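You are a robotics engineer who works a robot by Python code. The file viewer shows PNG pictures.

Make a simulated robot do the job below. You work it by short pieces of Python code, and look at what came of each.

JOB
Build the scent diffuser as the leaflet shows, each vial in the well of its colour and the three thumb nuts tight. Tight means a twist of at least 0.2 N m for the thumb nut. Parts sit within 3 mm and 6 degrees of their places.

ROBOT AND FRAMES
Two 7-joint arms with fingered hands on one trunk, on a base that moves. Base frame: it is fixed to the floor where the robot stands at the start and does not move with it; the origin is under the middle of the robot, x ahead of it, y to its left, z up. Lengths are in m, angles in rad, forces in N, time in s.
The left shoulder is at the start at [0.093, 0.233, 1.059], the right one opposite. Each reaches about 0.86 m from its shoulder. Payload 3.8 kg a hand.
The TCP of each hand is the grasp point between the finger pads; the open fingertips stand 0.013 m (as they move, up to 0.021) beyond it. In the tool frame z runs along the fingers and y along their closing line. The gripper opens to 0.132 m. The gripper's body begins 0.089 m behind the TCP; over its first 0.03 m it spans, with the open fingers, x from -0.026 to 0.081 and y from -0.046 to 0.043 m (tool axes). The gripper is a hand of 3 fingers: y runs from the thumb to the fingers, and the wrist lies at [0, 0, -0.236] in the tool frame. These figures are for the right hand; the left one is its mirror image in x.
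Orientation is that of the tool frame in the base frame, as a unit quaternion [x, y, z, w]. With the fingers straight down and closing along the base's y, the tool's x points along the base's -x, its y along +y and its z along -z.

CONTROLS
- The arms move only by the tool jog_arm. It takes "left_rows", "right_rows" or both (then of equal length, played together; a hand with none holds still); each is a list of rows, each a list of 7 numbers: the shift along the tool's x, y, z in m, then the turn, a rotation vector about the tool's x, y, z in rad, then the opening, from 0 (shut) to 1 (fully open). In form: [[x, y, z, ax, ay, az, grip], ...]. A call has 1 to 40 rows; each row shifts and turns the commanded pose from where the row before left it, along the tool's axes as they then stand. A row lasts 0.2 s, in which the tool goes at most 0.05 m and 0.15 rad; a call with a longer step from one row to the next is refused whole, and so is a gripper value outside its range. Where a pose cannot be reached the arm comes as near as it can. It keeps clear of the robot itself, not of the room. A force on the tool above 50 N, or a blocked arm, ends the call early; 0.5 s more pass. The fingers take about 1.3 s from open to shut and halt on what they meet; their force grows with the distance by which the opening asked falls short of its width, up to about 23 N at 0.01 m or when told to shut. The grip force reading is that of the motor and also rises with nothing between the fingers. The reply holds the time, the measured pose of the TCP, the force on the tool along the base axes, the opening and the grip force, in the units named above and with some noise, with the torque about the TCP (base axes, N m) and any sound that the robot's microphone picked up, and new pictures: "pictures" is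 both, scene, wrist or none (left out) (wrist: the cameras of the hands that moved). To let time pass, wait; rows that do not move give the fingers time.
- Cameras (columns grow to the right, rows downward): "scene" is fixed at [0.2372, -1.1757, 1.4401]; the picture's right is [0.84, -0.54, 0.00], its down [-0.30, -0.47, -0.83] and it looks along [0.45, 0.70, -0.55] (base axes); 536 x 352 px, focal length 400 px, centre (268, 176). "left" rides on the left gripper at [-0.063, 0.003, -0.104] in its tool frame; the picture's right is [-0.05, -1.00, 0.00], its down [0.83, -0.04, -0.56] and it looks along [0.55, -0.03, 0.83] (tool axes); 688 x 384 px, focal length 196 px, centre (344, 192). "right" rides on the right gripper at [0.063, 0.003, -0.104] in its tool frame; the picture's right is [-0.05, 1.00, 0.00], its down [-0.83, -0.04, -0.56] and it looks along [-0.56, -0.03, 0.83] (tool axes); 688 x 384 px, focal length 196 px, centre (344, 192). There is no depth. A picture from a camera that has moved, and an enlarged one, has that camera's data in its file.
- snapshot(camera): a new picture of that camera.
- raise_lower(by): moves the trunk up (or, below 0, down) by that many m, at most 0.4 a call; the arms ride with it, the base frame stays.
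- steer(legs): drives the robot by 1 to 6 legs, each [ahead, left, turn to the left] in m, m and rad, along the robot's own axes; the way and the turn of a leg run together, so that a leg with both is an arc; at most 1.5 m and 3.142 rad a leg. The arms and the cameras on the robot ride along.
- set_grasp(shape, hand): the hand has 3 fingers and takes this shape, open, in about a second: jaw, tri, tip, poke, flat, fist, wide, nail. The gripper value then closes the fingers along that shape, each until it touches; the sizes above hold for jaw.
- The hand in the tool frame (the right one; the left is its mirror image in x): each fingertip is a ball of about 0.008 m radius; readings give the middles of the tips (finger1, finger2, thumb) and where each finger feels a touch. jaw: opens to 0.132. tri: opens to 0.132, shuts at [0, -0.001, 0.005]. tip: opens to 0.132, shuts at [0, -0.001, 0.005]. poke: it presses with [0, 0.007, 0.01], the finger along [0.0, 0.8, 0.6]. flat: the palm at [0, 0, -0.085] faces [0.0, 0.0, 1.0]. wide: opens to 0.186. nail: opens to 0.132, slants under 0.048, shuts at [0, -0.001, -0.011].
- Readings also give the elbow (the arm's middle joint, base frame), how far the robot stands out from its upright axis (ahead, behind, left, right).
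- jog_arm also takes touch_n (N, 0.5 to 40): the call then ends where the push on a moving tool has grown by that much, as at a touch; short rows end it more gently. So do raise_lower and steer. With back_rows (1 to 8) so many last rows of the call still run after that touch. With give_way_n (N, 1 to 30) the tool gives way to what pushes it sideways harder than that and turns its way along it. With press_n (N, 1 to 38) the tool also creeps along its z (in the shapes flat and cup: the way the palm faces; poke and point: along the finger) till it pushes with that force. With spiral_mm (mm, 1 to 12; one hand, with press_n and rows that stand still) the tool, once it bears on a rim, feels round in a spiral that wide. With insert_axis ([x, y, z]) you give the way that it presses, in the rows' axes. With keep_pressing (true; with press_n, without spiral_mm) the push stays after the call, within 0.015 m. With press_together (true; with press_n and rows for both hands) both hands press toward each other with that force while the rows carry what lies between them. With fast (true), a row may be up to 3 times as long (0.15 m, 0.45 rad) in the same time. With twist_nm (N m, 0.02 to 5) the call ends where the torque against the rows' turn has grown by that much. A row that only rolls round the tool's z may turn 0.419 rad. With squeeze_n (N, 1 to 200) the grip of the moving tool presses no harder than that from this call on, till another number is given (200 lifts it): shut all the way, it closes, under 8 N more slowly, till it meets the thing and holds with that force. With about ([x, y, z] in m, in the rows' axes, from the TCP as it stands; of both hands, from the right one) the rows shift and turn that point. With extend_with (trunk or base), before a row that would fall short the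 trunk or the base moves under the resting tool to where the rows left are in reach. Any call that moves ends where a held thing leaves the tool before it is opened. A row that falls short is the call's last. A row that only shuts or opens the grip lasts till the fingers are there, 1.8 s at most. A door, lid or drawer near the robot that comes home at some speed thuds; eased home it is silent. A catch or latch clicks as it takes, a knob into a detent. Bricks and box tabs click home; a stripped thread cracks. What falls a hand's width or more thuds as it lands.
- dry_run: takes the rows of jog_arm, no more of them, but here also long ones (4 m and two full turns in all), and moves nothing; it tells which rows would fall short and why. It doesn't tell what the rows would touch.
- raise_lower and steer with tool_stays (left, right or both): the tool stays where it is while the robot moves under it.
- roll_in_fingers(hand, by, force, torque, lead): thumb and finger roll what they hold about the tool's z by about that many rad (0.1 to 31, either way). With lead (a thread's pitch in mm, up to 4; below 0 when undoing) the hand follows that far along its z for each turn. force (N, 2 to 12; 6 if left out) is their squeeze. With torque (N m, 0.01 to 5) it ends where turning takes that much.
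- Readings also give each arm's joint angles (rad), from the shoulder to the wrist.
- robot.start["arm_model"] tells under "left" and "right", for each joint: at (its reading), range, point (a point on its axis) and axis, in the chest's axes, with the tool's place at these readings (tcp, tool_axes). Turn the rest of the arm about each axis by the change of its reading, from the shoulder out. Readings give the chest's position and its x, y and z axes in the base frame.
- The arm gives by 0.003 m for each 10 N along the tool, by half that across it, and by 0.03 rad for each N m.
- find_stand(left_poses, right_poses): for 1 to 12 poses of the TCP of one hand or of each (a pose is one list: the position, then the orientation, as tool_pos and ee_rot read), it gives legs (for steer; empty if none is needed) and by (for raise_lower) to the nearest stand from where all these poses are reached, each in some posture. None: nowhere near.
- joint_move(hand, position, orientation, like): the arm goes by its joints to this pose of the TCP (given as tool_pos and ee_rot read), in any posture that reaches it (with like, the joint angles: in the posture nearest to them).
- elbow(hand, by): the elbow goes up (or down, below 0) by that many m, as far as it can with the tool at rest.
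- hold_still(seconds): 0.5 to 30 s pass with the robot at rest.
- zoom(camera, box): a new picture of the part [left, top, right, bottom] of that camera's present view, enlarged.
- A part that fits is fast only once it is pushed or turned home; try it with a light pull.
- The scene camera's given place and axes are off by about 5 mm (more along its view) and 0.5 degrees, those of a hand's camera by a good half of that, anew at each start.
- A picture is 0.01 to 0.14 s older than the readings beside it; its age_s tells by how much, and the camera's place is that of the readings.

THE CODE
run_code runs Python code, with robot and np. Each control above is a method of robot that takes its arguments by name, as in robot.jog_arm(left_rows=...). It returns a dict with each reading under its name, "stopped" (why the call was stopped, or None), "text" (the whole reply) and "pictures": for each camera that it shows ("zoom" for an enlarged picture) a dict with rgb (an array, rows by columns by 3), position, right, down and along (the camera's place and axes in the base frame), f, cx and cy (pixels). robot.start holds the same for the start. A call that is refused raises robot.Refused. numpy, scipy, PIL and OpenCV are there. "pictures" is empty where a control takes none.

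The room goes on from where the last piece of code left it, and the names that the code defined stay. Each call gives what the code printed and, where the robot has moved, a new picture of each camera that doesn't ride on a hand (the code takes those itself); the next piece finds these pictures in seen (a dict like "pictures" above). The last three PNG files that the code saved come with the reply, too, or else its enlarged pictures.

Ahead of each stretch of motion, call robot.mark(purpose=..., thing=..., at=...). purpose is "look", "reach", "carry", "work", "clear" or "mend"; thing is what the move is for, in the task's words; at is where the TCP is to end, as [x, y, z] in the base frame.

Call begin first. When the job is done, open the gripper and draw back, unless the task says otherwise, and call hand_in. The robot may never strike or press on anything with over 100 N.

Request:
begin()

```text
The code runs in /workdir/runs/start0.
clock: 0.0
left_tool_pos: [0.4406, -0.0066, 0.9902]
left_ee_rot: [0.0, 1.0, -0.001, 0.0]
left_force: [0.5, -0.5, 0.1]
left_wrist_torque: [0.02, -0.01, 0.0]
left_finger_gap: 0.1322
left_finger_force: 0.1
left_shape: jaw
left_fingertips: [[-0.0123, 0.0737, 0.0049], [0.0123, 0.0742, 0.0044], [-0.0003, -0.075, 0.0036]]
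left_joint angles: [2.255, 0.733, -1.105, 1.707, -1.278, 1.813, -0.031]
left_elbow: [0.4023, 0.2807, 1.1475]
right_tool_pos: [0.2991, -0.3226, 1.0408]
right_ee_rot: [0.001, 1.0, 0.0, -0.001]
right_force: [-0.1, -0.4, 0.9]
right_wrist_torque: [0.02, -0.03, 0.02]
right_finger_gap: 0.1321
right_finger_force: 0.0
right_shape: jaw
right_fingertips: [[0.012, 0.0734, 0.0042], [-0.0118, 0.0738, 0.005], [-0.0004, -0.0744, 0.0037]]
right_joint angles: [0.745, 1.874, 0.56, 2.197, -0.846, 1.977, 2.611]
right_elbow: [0.1468, -0.5415, 1.1412]
trunk travel left (down, up): [-0.35, 0.132]
robot x, y, heading: [-0.0022, 0.0006, -0.003]
stands out: [0.527, 0.28, 0.34, 0.61]
chest position: [0.0465, 0.0001, 1.0489]
chest axes: [[0.874, 0.0, -0.4859], [0.0, 1.0, 0.0], [0.4859, 0.0, 0.874]]
at 0 s; pictures: scene
```

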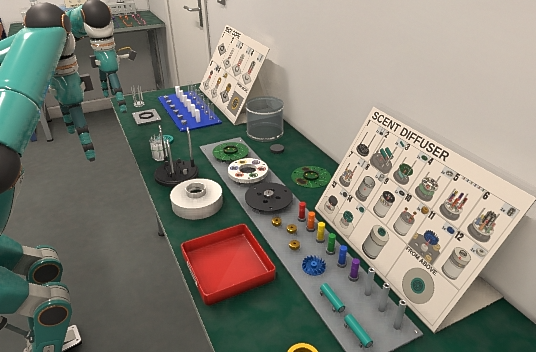

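```python
from PIL import Image
import os
print(os.getcwd())
print(robot.start.keys())
print(robot.start['arm_model'])
def save(p,name):
    Image.fromarray(np.asarray(p['rgb']).astype('uint8')).save(name)
r=robot.zoom(camera='scene',box=[310,95,536,340])
print(r['text'])
p=r['pictures']['zoom'];print(p['rgb'].shape,{k:v for k,v in p.items() if k!='rgb'})
save(p,'leaf.png')
r=robot.snapshot(camera='left');save(r['pictures']['left'],'l.png');print({k:v for k,v in r['pictures']['left'].items() if k!='rgb'})
r=robot.snapshot(camera='right');save(r['pictures']['right'],'r.png')
```

```text
/workdir/runs/start0
dict_keys(['stopped', 'text', 'clock', 'left_tool_pos', 'left_ee_rot', 'left_force', 'left_wrist_torque', 'left_finger_gap', 'left_finger_force', 'left_shape', 'left_fingertips', 'left_joint angles', 'left_elbow', 'right_tool_pos', 'right_ee_rot', 'right_force', 'right_wrist_torque', 'right_finger_gap', 'right_finger_force', 'right_shape', 'right_fingertips', 'right_joint angles', 'right_elbow', 'trunk travel left (down, up)', 'robot x, y, heading', 'stands out', 'chest position', 'chest axes', 'pictures', 'arm_model'])
{'left': {'at': [2.25479, 0.73321, -1.10462, 1.70606, -1.27793, 1.81322, -0.03211], 'range': [[-1.15192, 2.96706], [-0.40143, 2.56563], [-2.56563, 2.56563], [0.03491, 2.51327], [-2.86234, 2.86234], [-2.00713, 2.00713], [-3.00197, 3.00197]], 'point': [[0.02, 0.1739, 0.0], [0.0358, 0.2331, 0.0318], [0.1039, 0.2555, 0.0968], [0.2628, 0.2797, 0.2579], [0.275, 0.1903, 0.3004], [0.2572, -0.006, 0.3461], [0.2839, -0.0061, 0.2981]], 'axis': [[0.0, -0.9553, -0.2955], [-0.6319, -0.2291, 0.7404], [-0.7035, -0.2315, -0.672], [0.7107, -0.2204, -0.6681], [0.0884, 0.9701, -0.226], [0.8734, 0.0336, 0.4858], [-0.4861, 0.0005, 0.8739]], 'slides': [False, False, False, False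, False, False, False], 'tcp': [0.372, -0.0061, 0.1396], 'tool_axes': [[-0.8739, -0.0015, -0.4861], [-0.0011, 1.0, -0.0011], [0.4861, -0.0005, -0.8739]]}, 'right': {'at': [0.74456, 1.87448, 0.56025, 2.19719, -0.84648, 1.97676, 2.61119], 'range': [[-1.15192, 2.96706], [-0.40143, 2.56563], [-2.56563, 2.56563], [0.03491, 2.51327], [-2.86234, 2.86234], [-2.00713, 2.00713], [-3.00197, 3.00197]], 'point': [[0.02, -0.1739, 0.0], [0.0338, -0.2413, 0.0052], [0.0336, -0.3336, 0.034], [0.0408, -0.5406, 0.1285], [0.0657, -0.483, 0.2061], [0.1091, -0.3228, 0.3217], [0.1359, -0.3228, 0.2737]], 'axis': [[0.0, -0.9553, 0.2955], [-0.7354, -0.2003, -0.6474], [-0.0025, -0.9545, 0.2981], [-0.9648, 0.0807, 0.2502], [0.2145, 0.792, 0.5716], [-0.7532, 0.5067, -0.4195], [0.4866, 0.0, -0.8736]], 'slides': [False, False, False, False, False, False, False], 'tcp': [0.2241, -0.3228, 0.1152], 'tool_axes': [[-0.8736, 0.0009, -0.4866], [0.0008, 1.0, 0.0004], [0.4866, 0.0, -0.8736]]}}
1.44 times; it has an f, cx and cy of its own
(352, 536, 3) {'position': array([ 0.2372, -1.1757,  1.4401]), 'right': array([ 0.8437, -0.5367,  0.    ]), 'down': array([-0.2962, -0.4657, -0.8339]), 'along': array([ 0.4476,  0.7036, -0.5519]), 'f': 574.1, 'cx': 151.0, 'cy': 116.4, 'age_s': 0.108}
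{'position': array([ 0.5021, -0.0033,  1.0953]), 'right': array([ 5.260e-02, -9.986e-01,  9.000e-04]), 'down': array([-0.8311, -0.0433,  0.5544]), 'along': array([-0.5536, -0.0299, -0.8322]), 'f': 196.0, 'cx': 344.0, 'cy': 192.0, 'age_s': 0.032}
at 0 s; pictures: leaf.png, l.png, r.png
```

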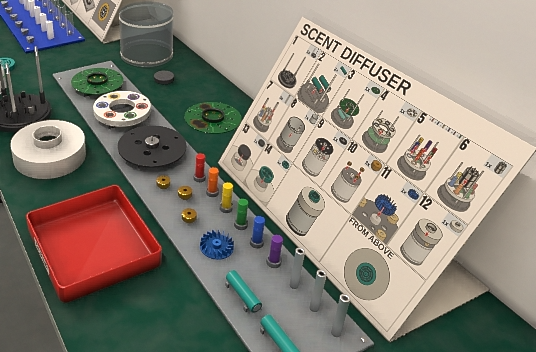

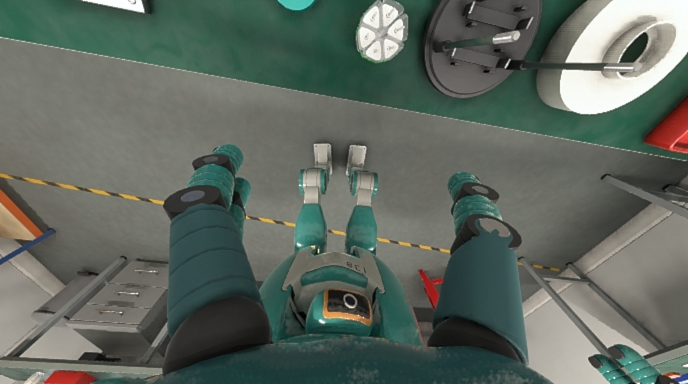

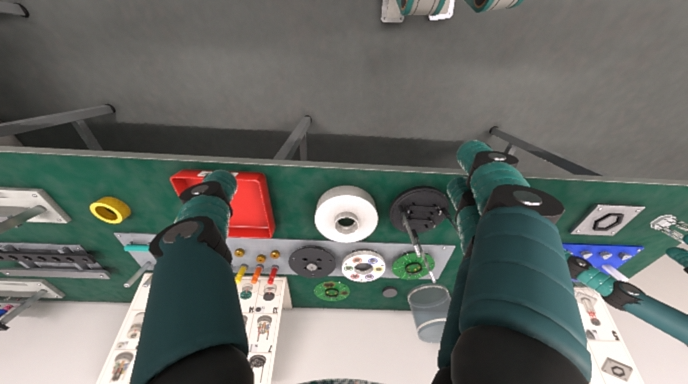

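```python
def zoom(cam,box,name=None,up=1):
    r=robot.zoom(camera=cam,box=list(box)); p=r['pictures']['zoom']
    if name:
        im=Image.fromarray(np.asarray(p['rgb']).astype('uint8'))
        if up!=1: im=im.resize((int(im.width*up),int(im.height*up)),Image.LANCZOS)
        im.save(name)
    return p
z1=zoom('scene',[345,118,435,178],'a.png',2)
z2=zoom('scene',[405,150,495,210],'b.png',2)
z3=zoom('scene',[430,175,520,250],'c.png',2)
```

```text
at 0 s; pictures: a.png, b.png, c.png
```

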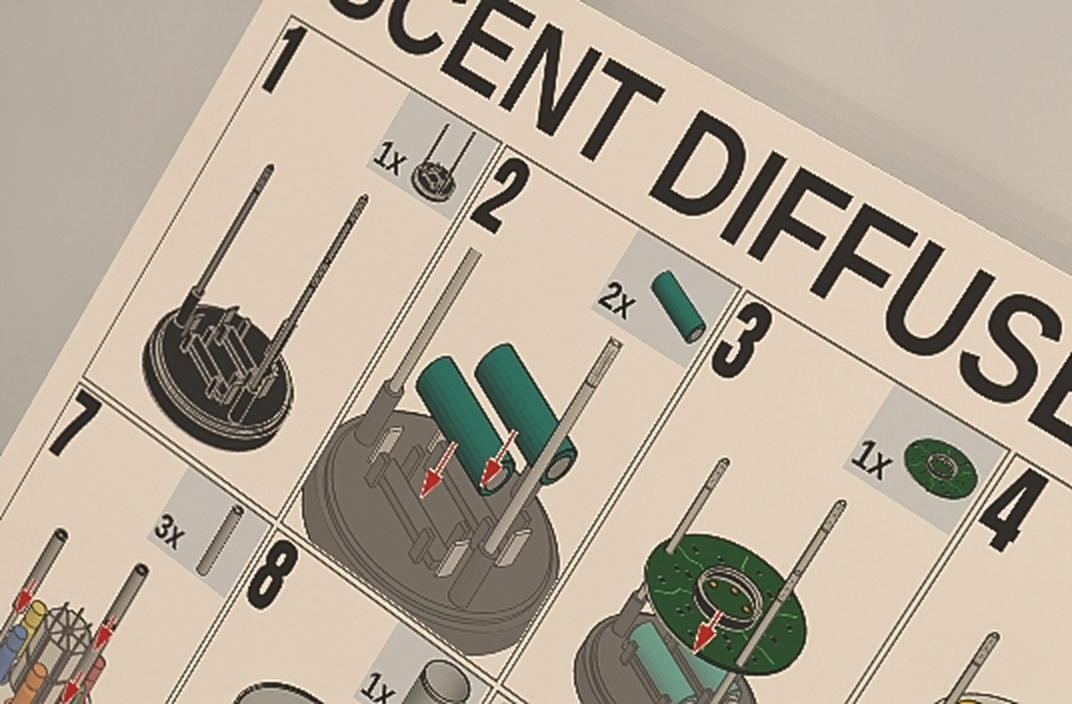

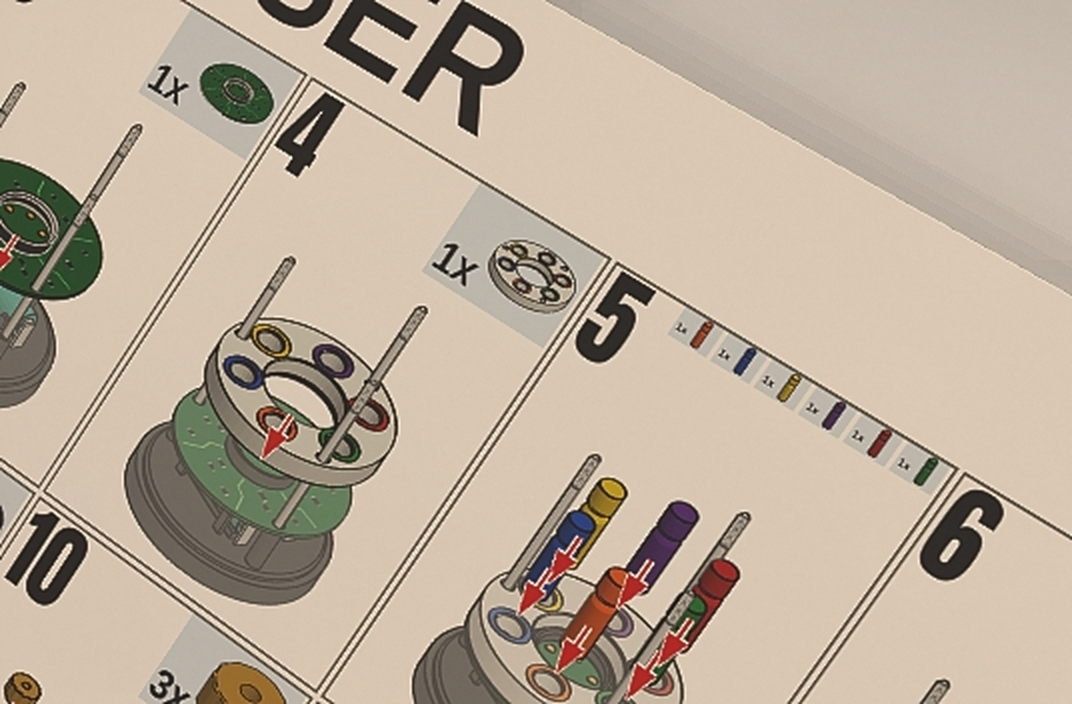

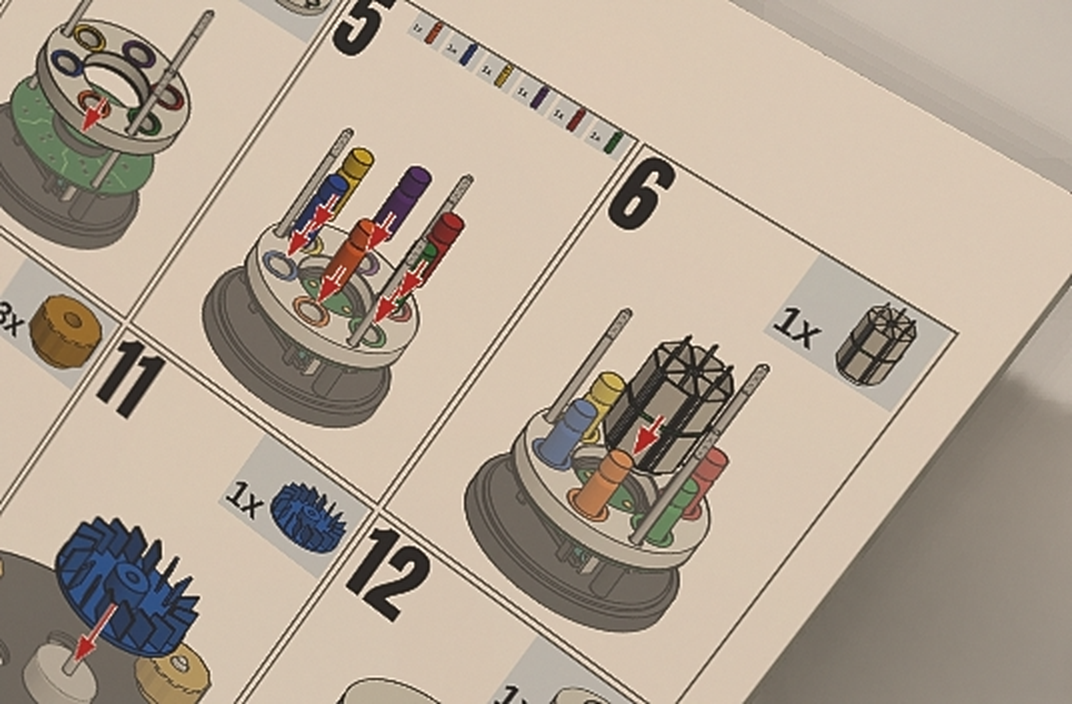

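```python
z1=zoom('scene',[325,150,415,210],'a.png',2)
z2=zoom('scene',[370,180,460,240],'b.png',2)
z3=zoom('scene',[400,215,490,285],'c.png',2)
```

```text
at 0 s; pictures: a.png, b.png, c.png
```

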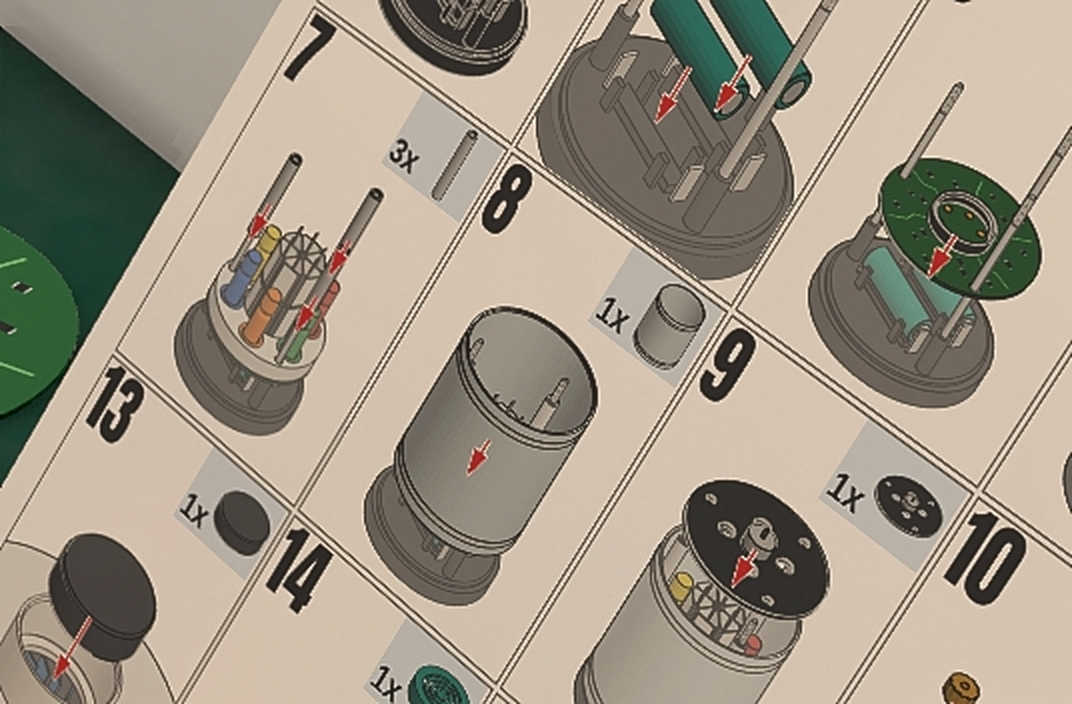

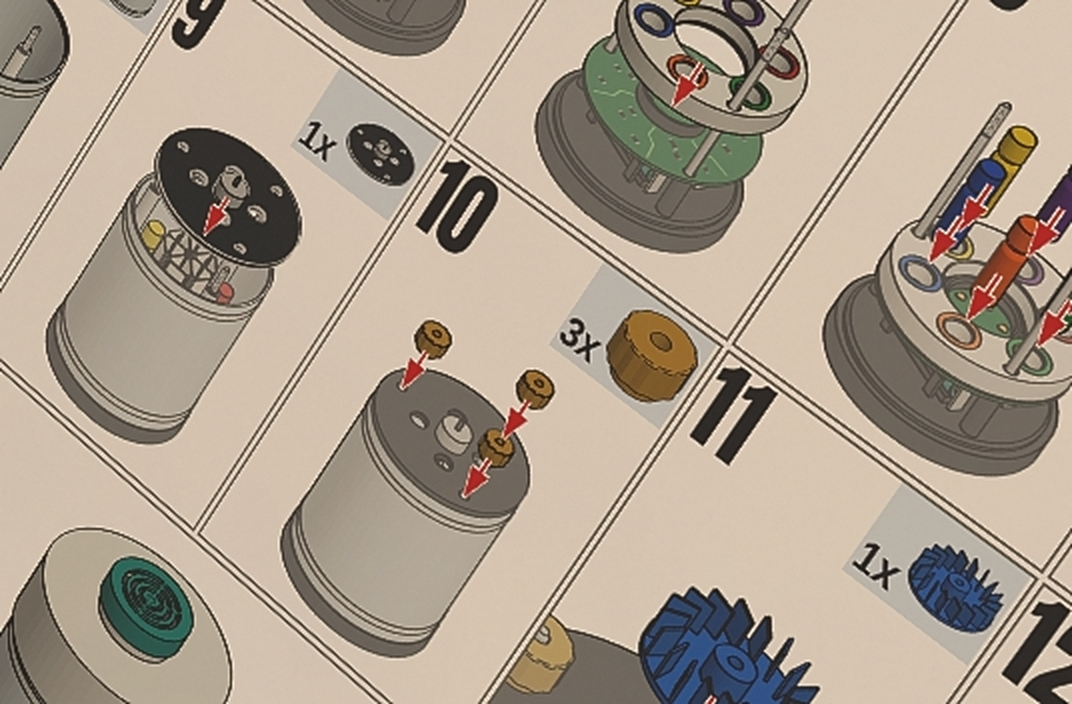

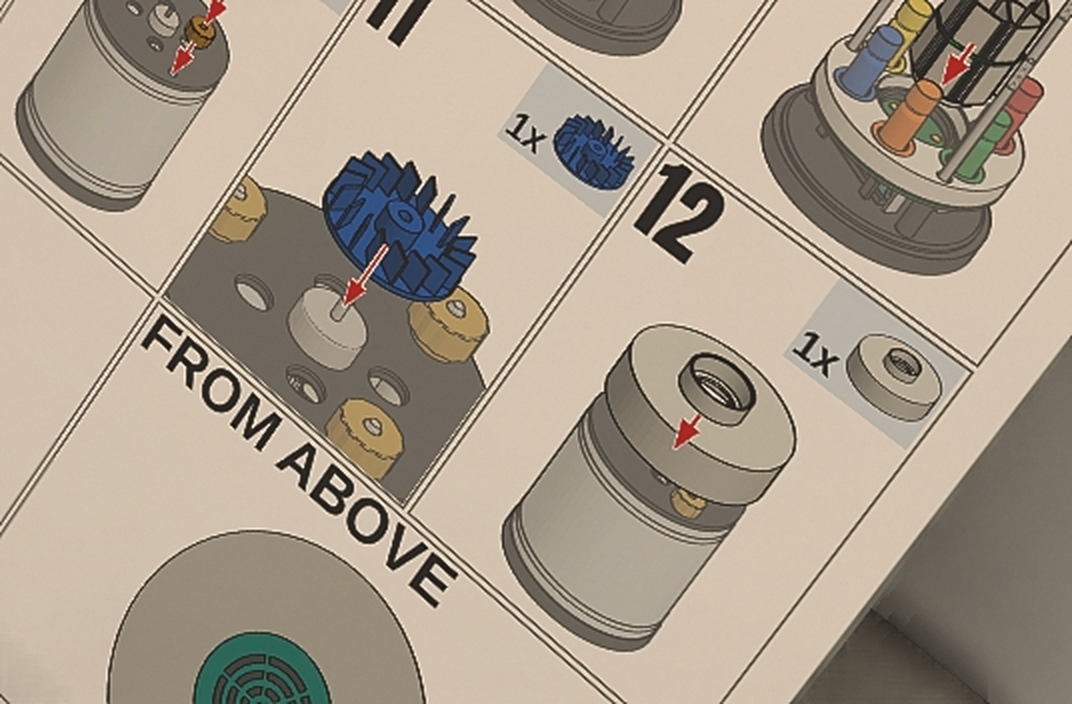

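```python
z1=zoom('scene',[312,190,402,250],'a2.png',2)
z2=zoom('scene',[345,215,435,275],'b2.png',2)
z3=zoom('scene',[375,250,465,320],'c2.png',2)
```

```text
at 0 s; pictures: a2.png, b2.png, c2.png
```

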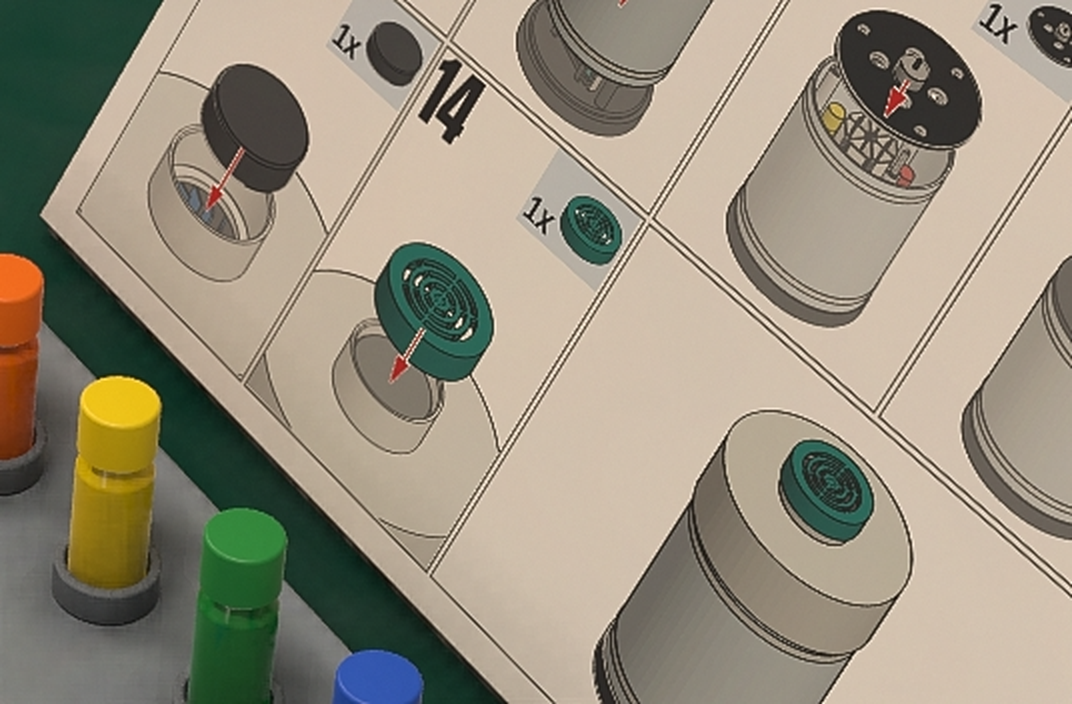

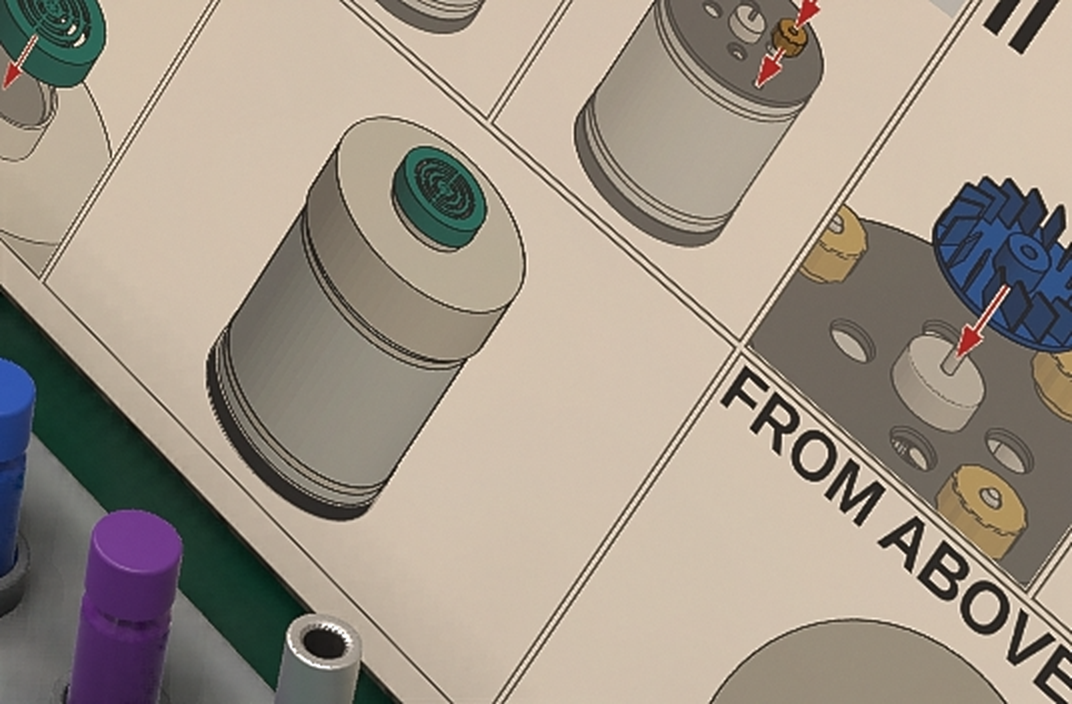

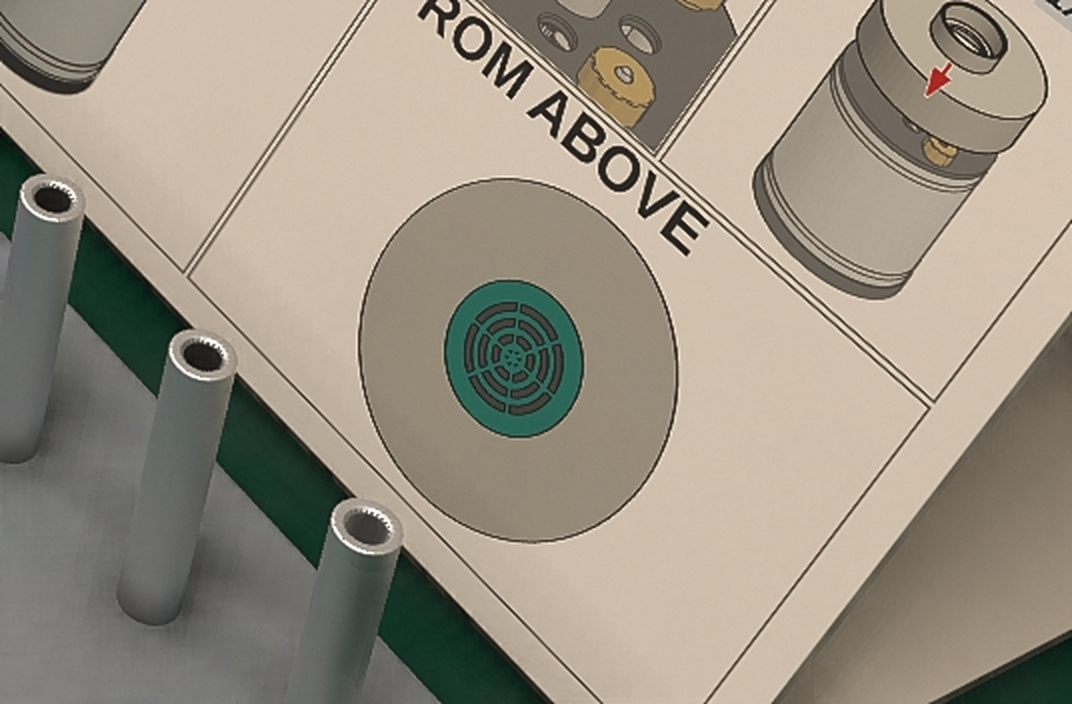

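```python
z1=zoom('scene',[130,115,220,195],'a.png',2)
z2=zoom('scene',[205,130,295,190],'b.png',2)
z3=zoom('scene',[235,160,335,226],'c.png',2)
```

```text
at 0 s; pictures: a.png, b.png, c.png
```

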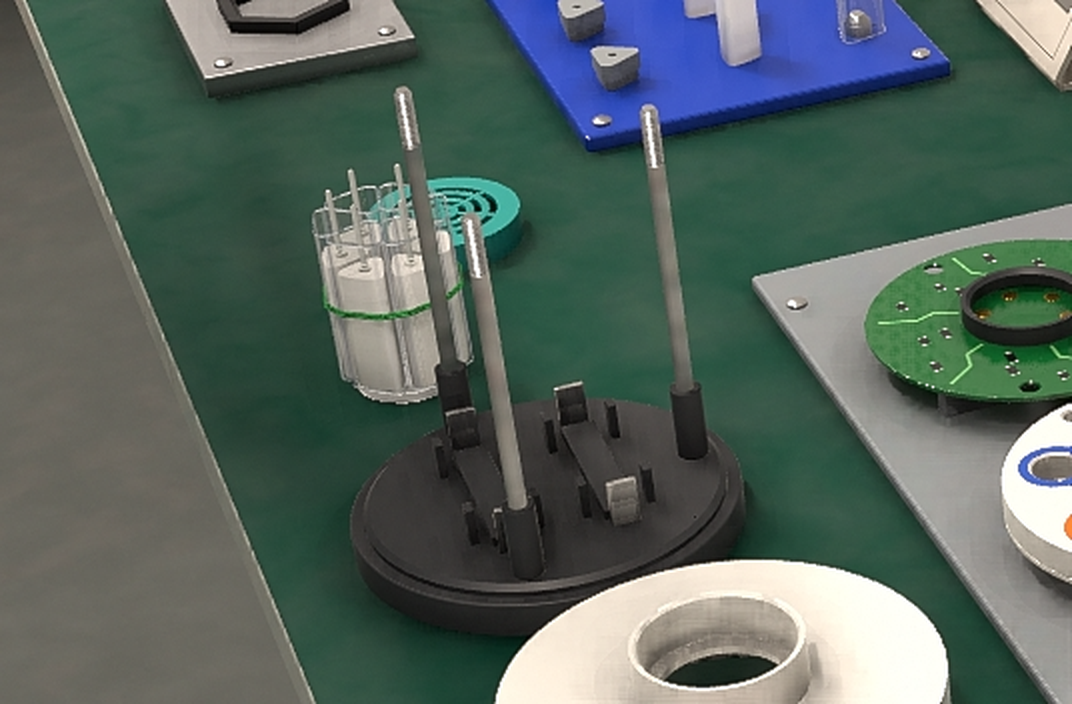

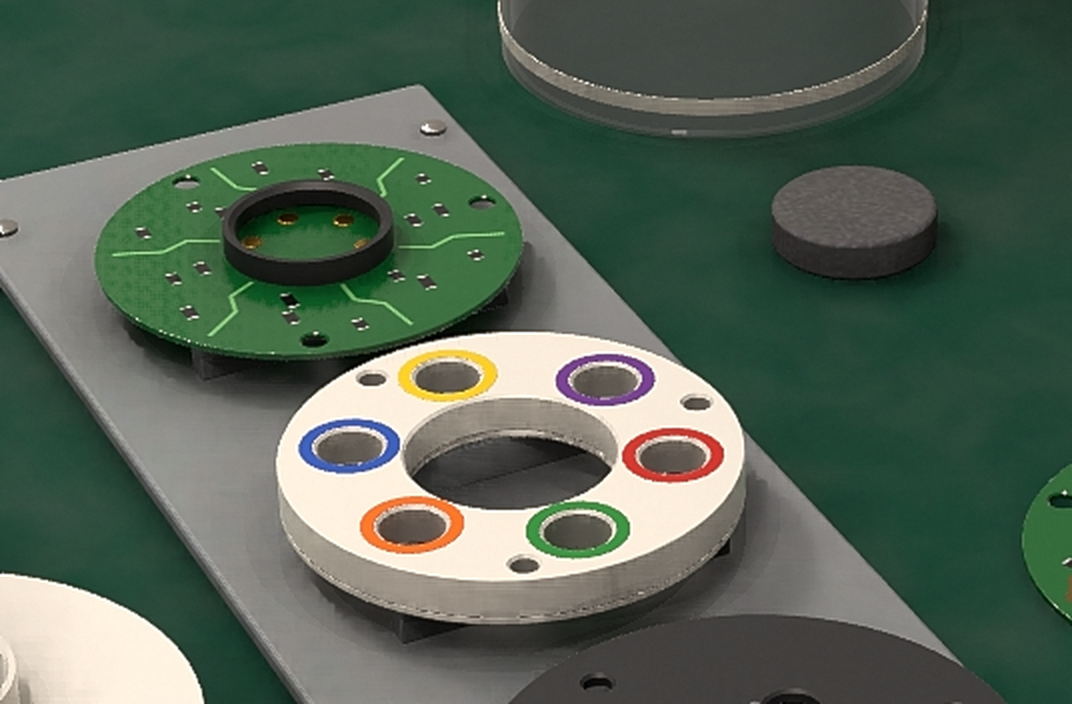

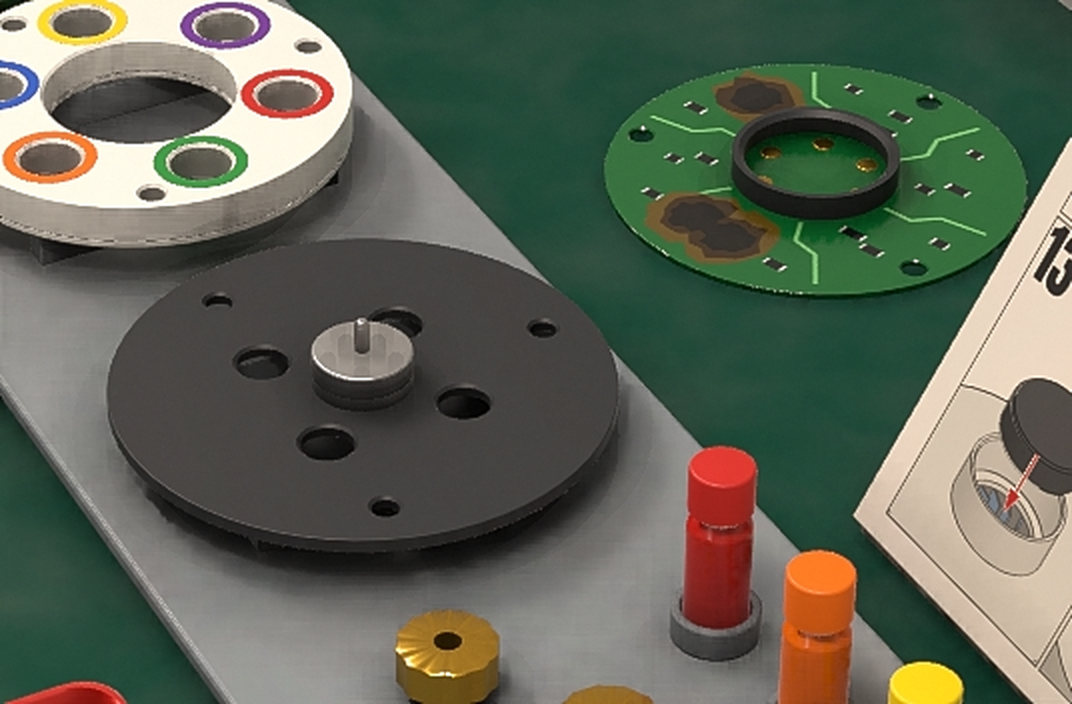

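```python
z4=zoom('scene',[260,195,370,285],'a2.png',2)
z5=zoom('scene',[300,250,440,352],'b2.png',2)
z6=zoom('scene',[225,85,315,155],'c2.png',2)
```

```text
at 0 s; pictures: a2.png, b2.png, c2.png
```

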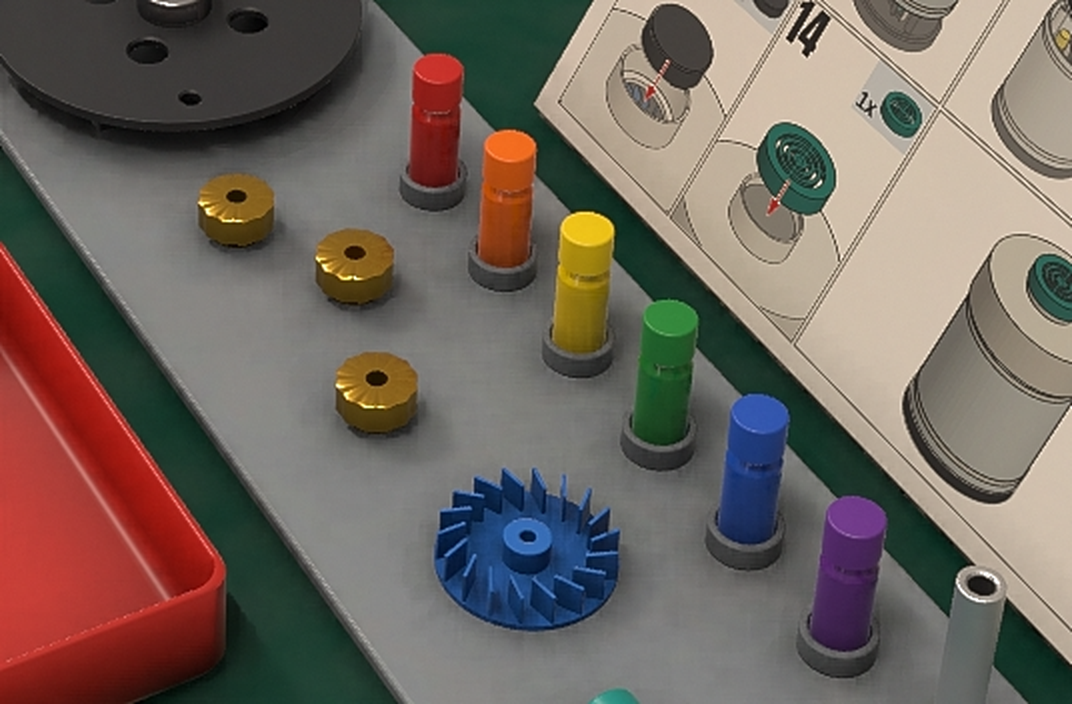

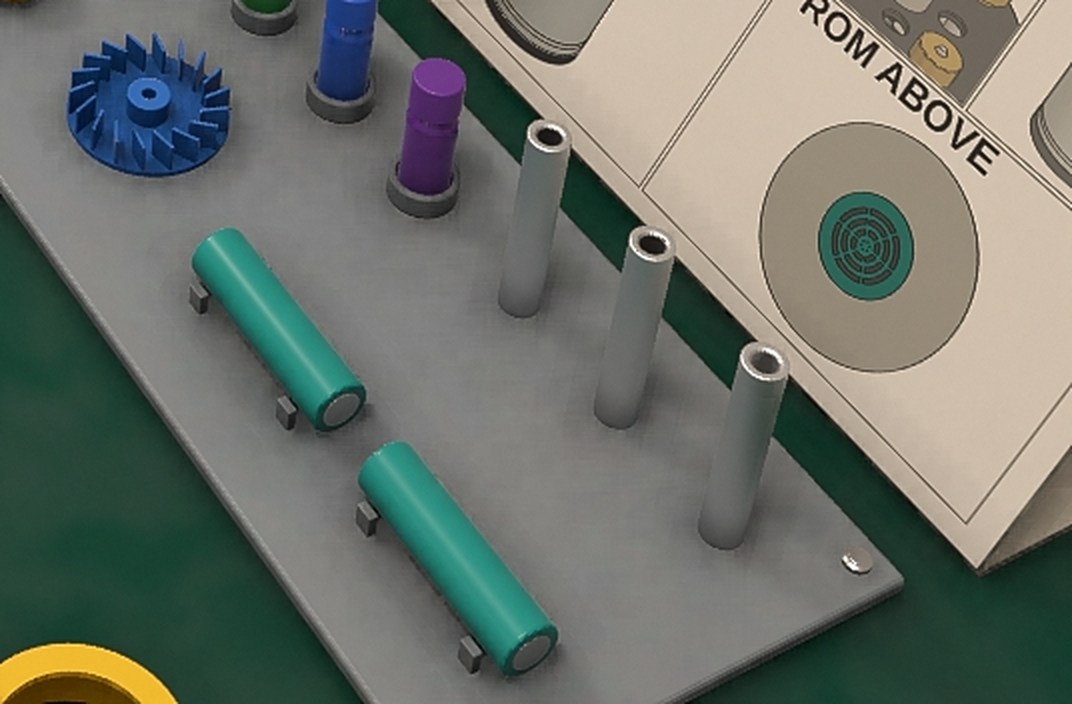

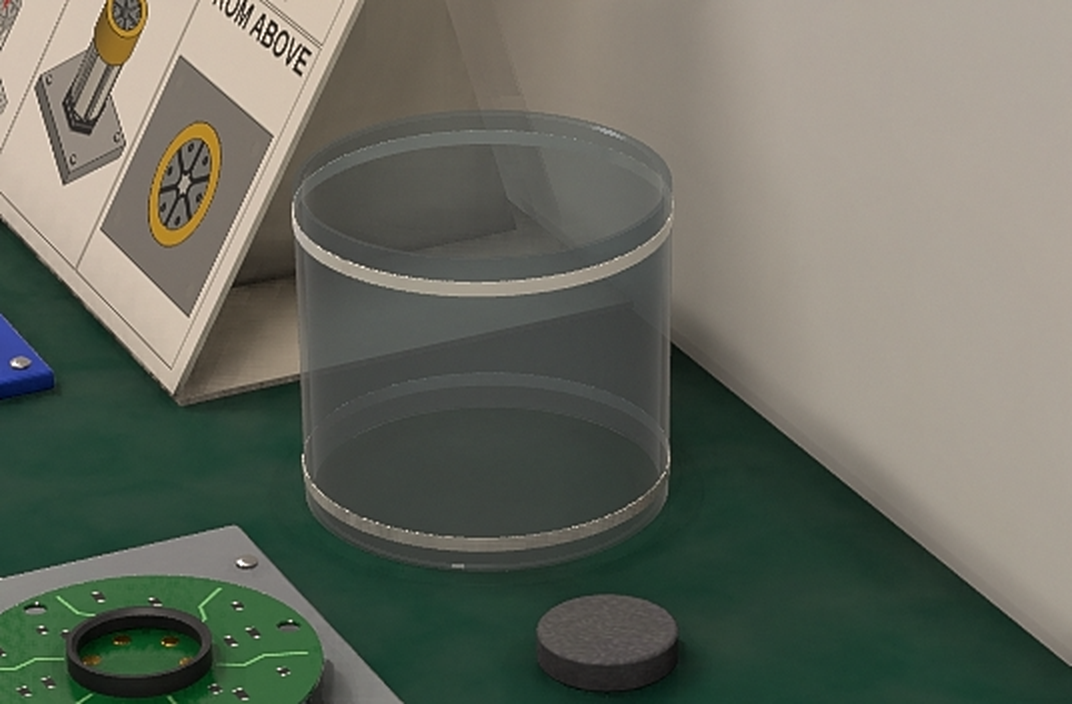

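```python
zl1=zoom('left',[400,0,560,105],'a.png',2)
zr1=zoom('right',[370,175,485,260],'b.png',2)
zr2=zoom('right',[280,215,450,310],'c.png',2)
for z in (zl1,zr1,zr2): print(z['rgb'].shape,{k:v for k,v in z.items() if k!='rgb'})
```

```text
(384, 688, 3) {'position': array([ 0.5021, -0.0033,  1.0953]), 'right': array([ 5.260e-02, -9.986e-01,  9.000e-04]), 'down': array([-0.8311, -0.0433,  0.5544]), 'along': array([-0.5536, -0.0299, -0.8322]), 'f': 716.8, 'cx': -153.4, 'cy': 702.2, 'age_s': 0.032}
(384, 688, 3) {'position': array([ 0.2362, -0.3187,  1.1463]), 'right': array([ 0.0536,  0.9986, -0.0013]), 'down': array([ 0.8294, -0.0438,  0.5569]), 'along': array([ 0.556 , -0.0309, -0.8306]), 'f': 885.4, 'cx': -33.2, 'cy': 76.8, 'age_s': 0.049}
(384, 688, 3) {'position': array([ 0.2362, -0.3187,  1.1463]), 'right': array([ 0.0536,  0.9986, -0.0013]), 'down': array([ 0.8294, -0.0438,  0.5569]), 'along': array([ 0.556 , -0.0309, -0.8306]), 'f': 792.2, 'cx': 259.1, 'cy': -93.0, 'age_s': 0.049}
at 0 s; pictures: a.png, b.png, c.png
```

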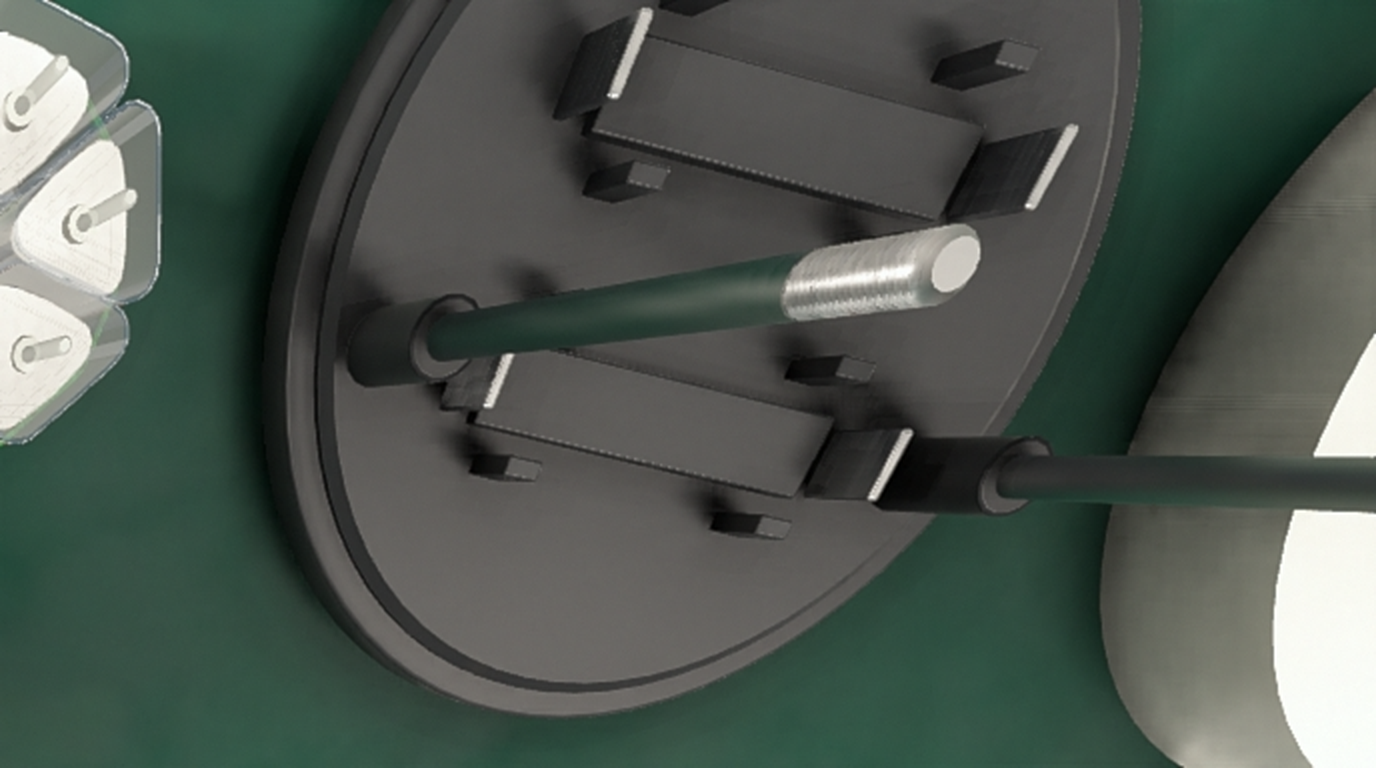

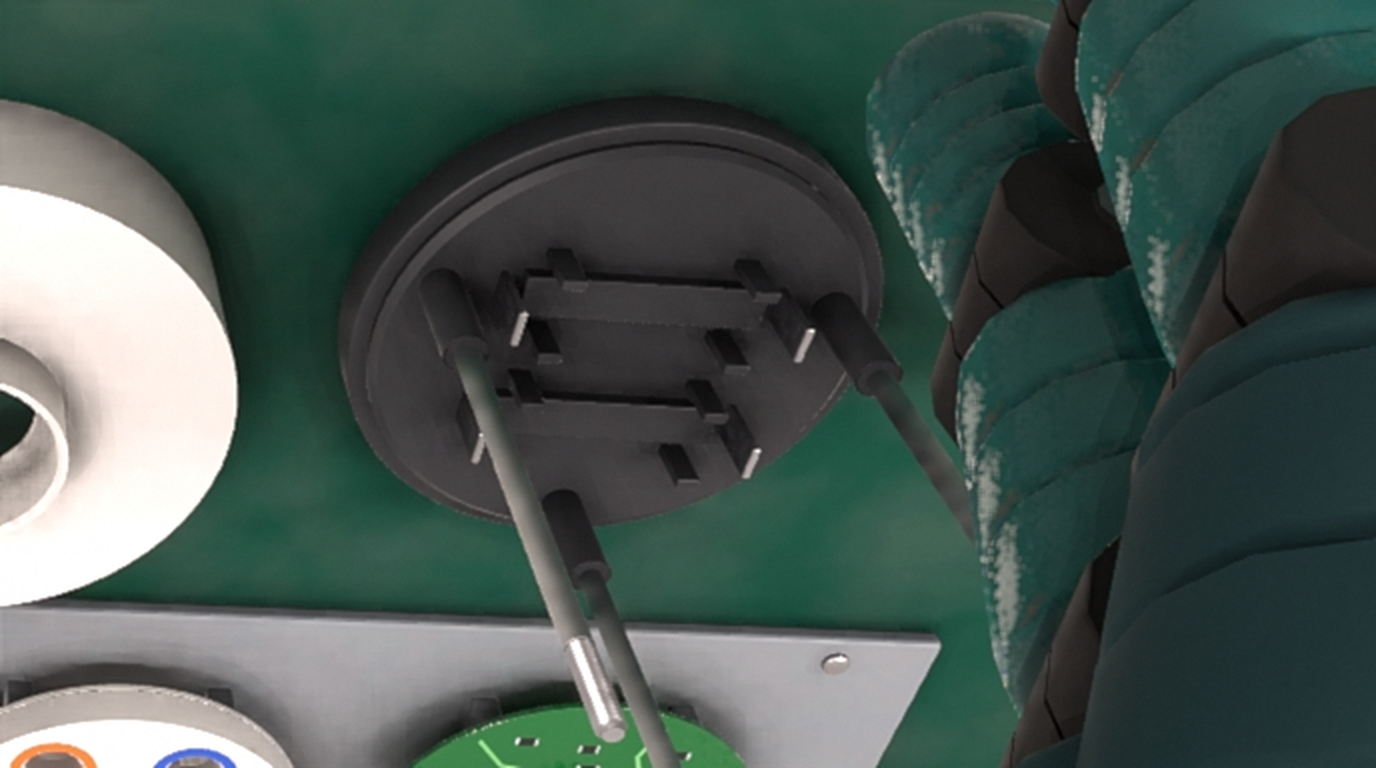

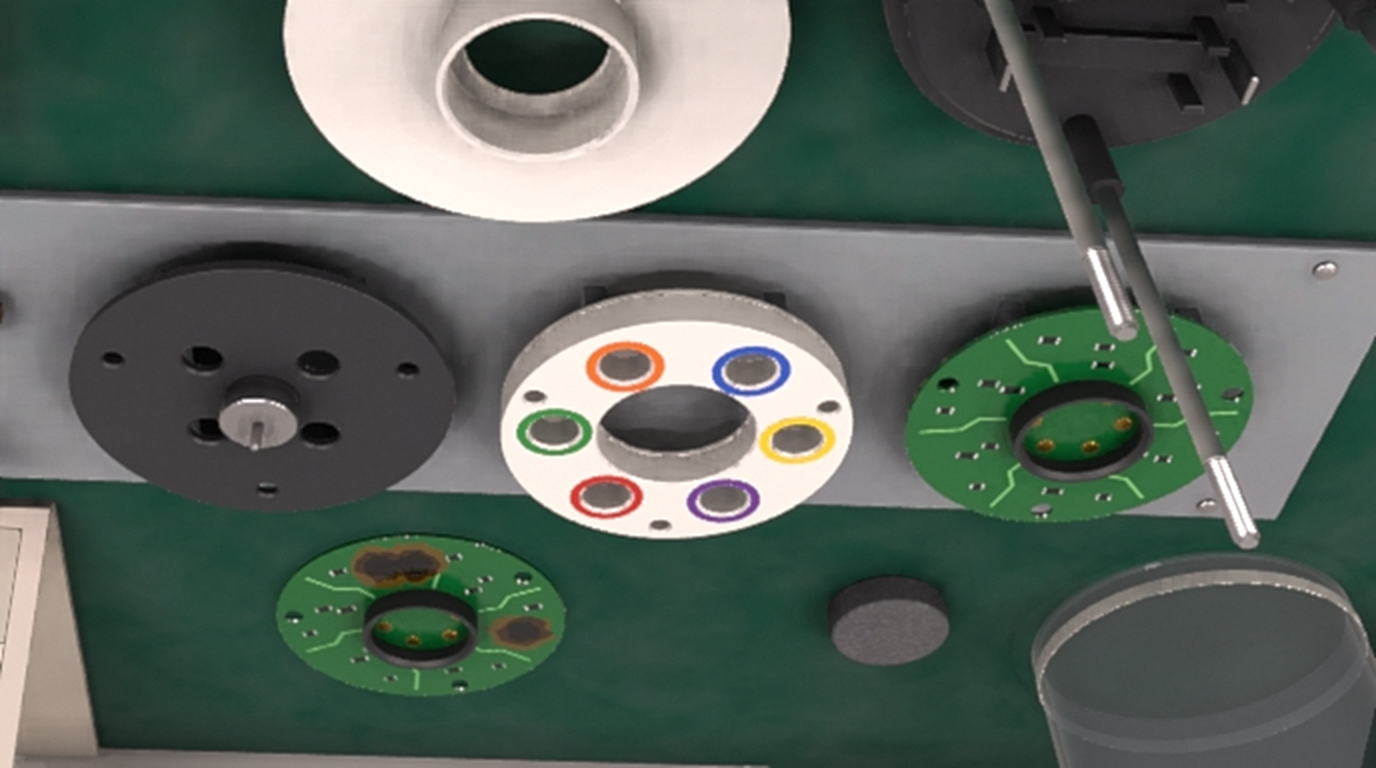

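```python
from scipy.spatial.transform import Rotation as Rot
from scipy.optimize import least_squares
import cv2
np.set_printoptions(precision=4,suppress=True,linewidth=160)
def ray(p,u,v,s=1):
    # u,v in picture shown at scale s
    u=(u+0.5)/s-0.5; v=(v+0.5)/s-0.5
    d=np.array(p['along'])+np.array(p['right'])*(u-p['cx'])/p['f']+np.array(p['down'])*(v-p['cy'])/p['f']
    return np.array(p['position'],float),d/np.linalg.norm(d)
def tri(*rays):
    A=np.zeros((3,3));b=np.zeros(3)
    for o,d in rays:
        M=np.eye(3)-np.outer(d,d);A+=M;b+=M@o
    x=np.linalg.solve(A,b)
    e=[np.linalg.norm((np.eye(3)-np.outer(d,d))@(x-o)) for o,d in rays]
    return x,np.array(e)
def onz(r,z):
    o,d=r;return o+d*(z-o[2])/d[2]
def proj(p,X,s=1):
    d=np.asarray(X)-np.array(p['position'])
    z=d@np.array(p['along'])
    u=p['cx']+p['f']*(d@np.array(p['right']))/z; v=p['cy']+p['f']*(d@np.array(p['down']))/z
    return np.stack([(u+0.5)*s-0.5,(v+0.5)*s-0.5],-1)
sA=zoom('scene',[130,115,220,195]); sB=zoom('scene',[205,130,295,190]); sC=zoom('scene',[235,160,335,226])
sD,sE,sF=z4,z5,z6
print('rodA',tri(ray(sA,403,90,2),ray(zl1,955,262,2)))
print('rodB',tri(ray(sA,471,216,2),ray(zr2,1125,330,2)))
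print('rodC',tri(ray(sA,649,107,2),ray(zr2,1246,540,2)))
print('collarA',tri(ray(sA,452,368,2),ray(zl1,445,335,2),ray(zr1,880,378,2)))
print('collarB',tri(ray(sA,518,505,2),ray(zl1,1015,475,2),ray(zr1,463,350,2)))
print('collarC',tri(ray(sA,685,388,2),ray(zr1,592,573,2)))
print('screw',tri(ray(sA,796,302,2),ray(zr1,835,663,2)))
print('pcb holes',tri(ray(sB,186,181,2),ray(zr2,1233,394,2)),tri(ray(sB,314,340,2),ray(zr2,947,384,2)),tri(ray(sB,482,203,2),ray(zr2,1042,510,2)))
print('ring holes',tri(ray(sB,371,378,2),ray(zr2,828,406,2)),tri(ray(sB,523,564,2),ray(zr2,535,396,2)),tri(ray(sB,696,402,2),ray(zr2,660,524,2)))
print('plate holes',tri(ray(sC,217,300,2),ray(zr2,408,369,2)),tri(ray(sC,384,506,2),ray(zr2,113,358,2)),tri(ray(sC,541,328,2),ray(zr2,267,488,2)))
print('shaft',tri(ray(sC,362,320,2),ray(zr2,255,448,2)))
print('pad',tri(ray(sB,855,207,2),ray(zr2,889,630,2)))
print('capneck',tri(ray(sA,718,642,2),ray(zr2,538,87,2)))
```

```text
rodA (array([ 0.5289, -0.1236,  0.9227]), array([0.0059, 0.0059]))
rodB (array([ 0.5286, -0.2025,  0.9178]), array([0.0033, 0.0033]))
rodC (array([ 0.6053, -0.1628,  0.9199]), array([0.0045, 0.0045]))
collarA (array([ 0.5294, -0.1156,  0.8197]), array([0.01  , 0.007 , 0.0087]))
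collarB (array([ 0.5165, -0.2139,  0.8196]), array([0.0085, 0.007 , 0.0063]))
collarC (array([ 0.6066, -0.1606,  0.8075]), array([0.0026, 0.0026]))
screw (array([ 0.6916, -0.0612,  0.7696]), array([0.0038, 0.0038]))
pcb holes (array([ 0.7373, -0.0904,  0.7854]), array([0.0043, 0.0043])) (array([ 0.7239, -0.1939,  0.788 ]), array([0.0035, 0.0035])) (array([ 0.8006, -0.1512,  0.7882]), array([0.0046, 0.0046]))
ring holes (array([ 0.7178, -0.2381,  0.8003]), array([0.003, 0.003])) (array([ 0.7049, -0.3394,  0.8026]), array([0.0023, 0.0023])) (array([ 0.7813, -0.297 ,  0.8028]), array([0.0032, 0.0032]))
plate holes (array([ 0.6992, -0.3831,  0.7948]), array([0.0018, 0.0018])) (array([ 0.6865, -0.4835,  0.7969]), array([0.0011, 0.0011])) (array([ 0.7625, -0.4412,  0.7968]), array([0.002, 0.002]))
shaft (array([ 0.711 , -0.4355,  0.8156]), array([0.002, 0.002]))
pad (array([ 0.8949, -0.2006,  0.7815]), array([0.0042, 0.0042]))
capneck (array([ 0.5448, -0.3305,  0.8212]), array([0.0006, 0.0006]))
at 0 s; pictures: 023_zoom.png, 024_zoom.png, 025_zoom.png
```

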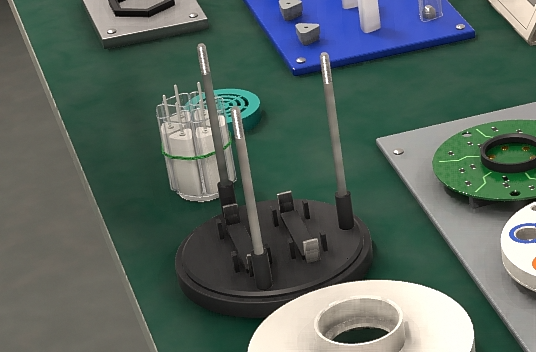

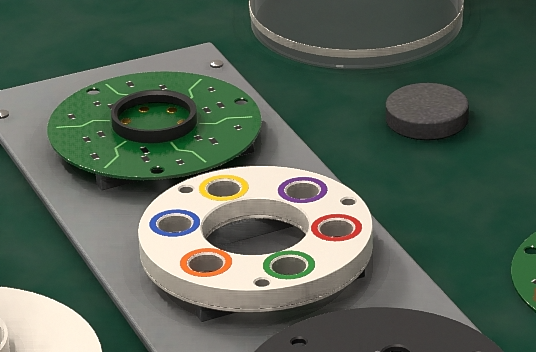

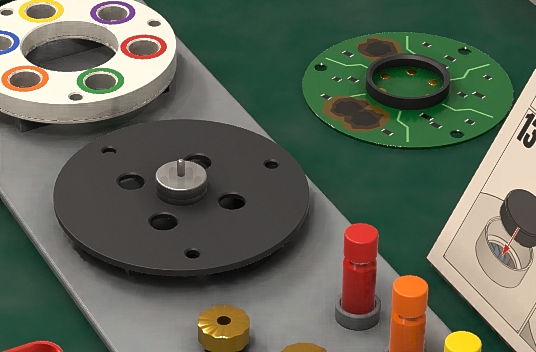

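```python
h1=zoom('scene',[0,30,180,170],'a.png',2)
h2=zoom('scene',[70,20,190,120],'b.png',2)
h3=zoom('right',[520,170,688,340],'c.png',2)
```

```text
at 0 s; pictures: a.png, b.png, c.png
```

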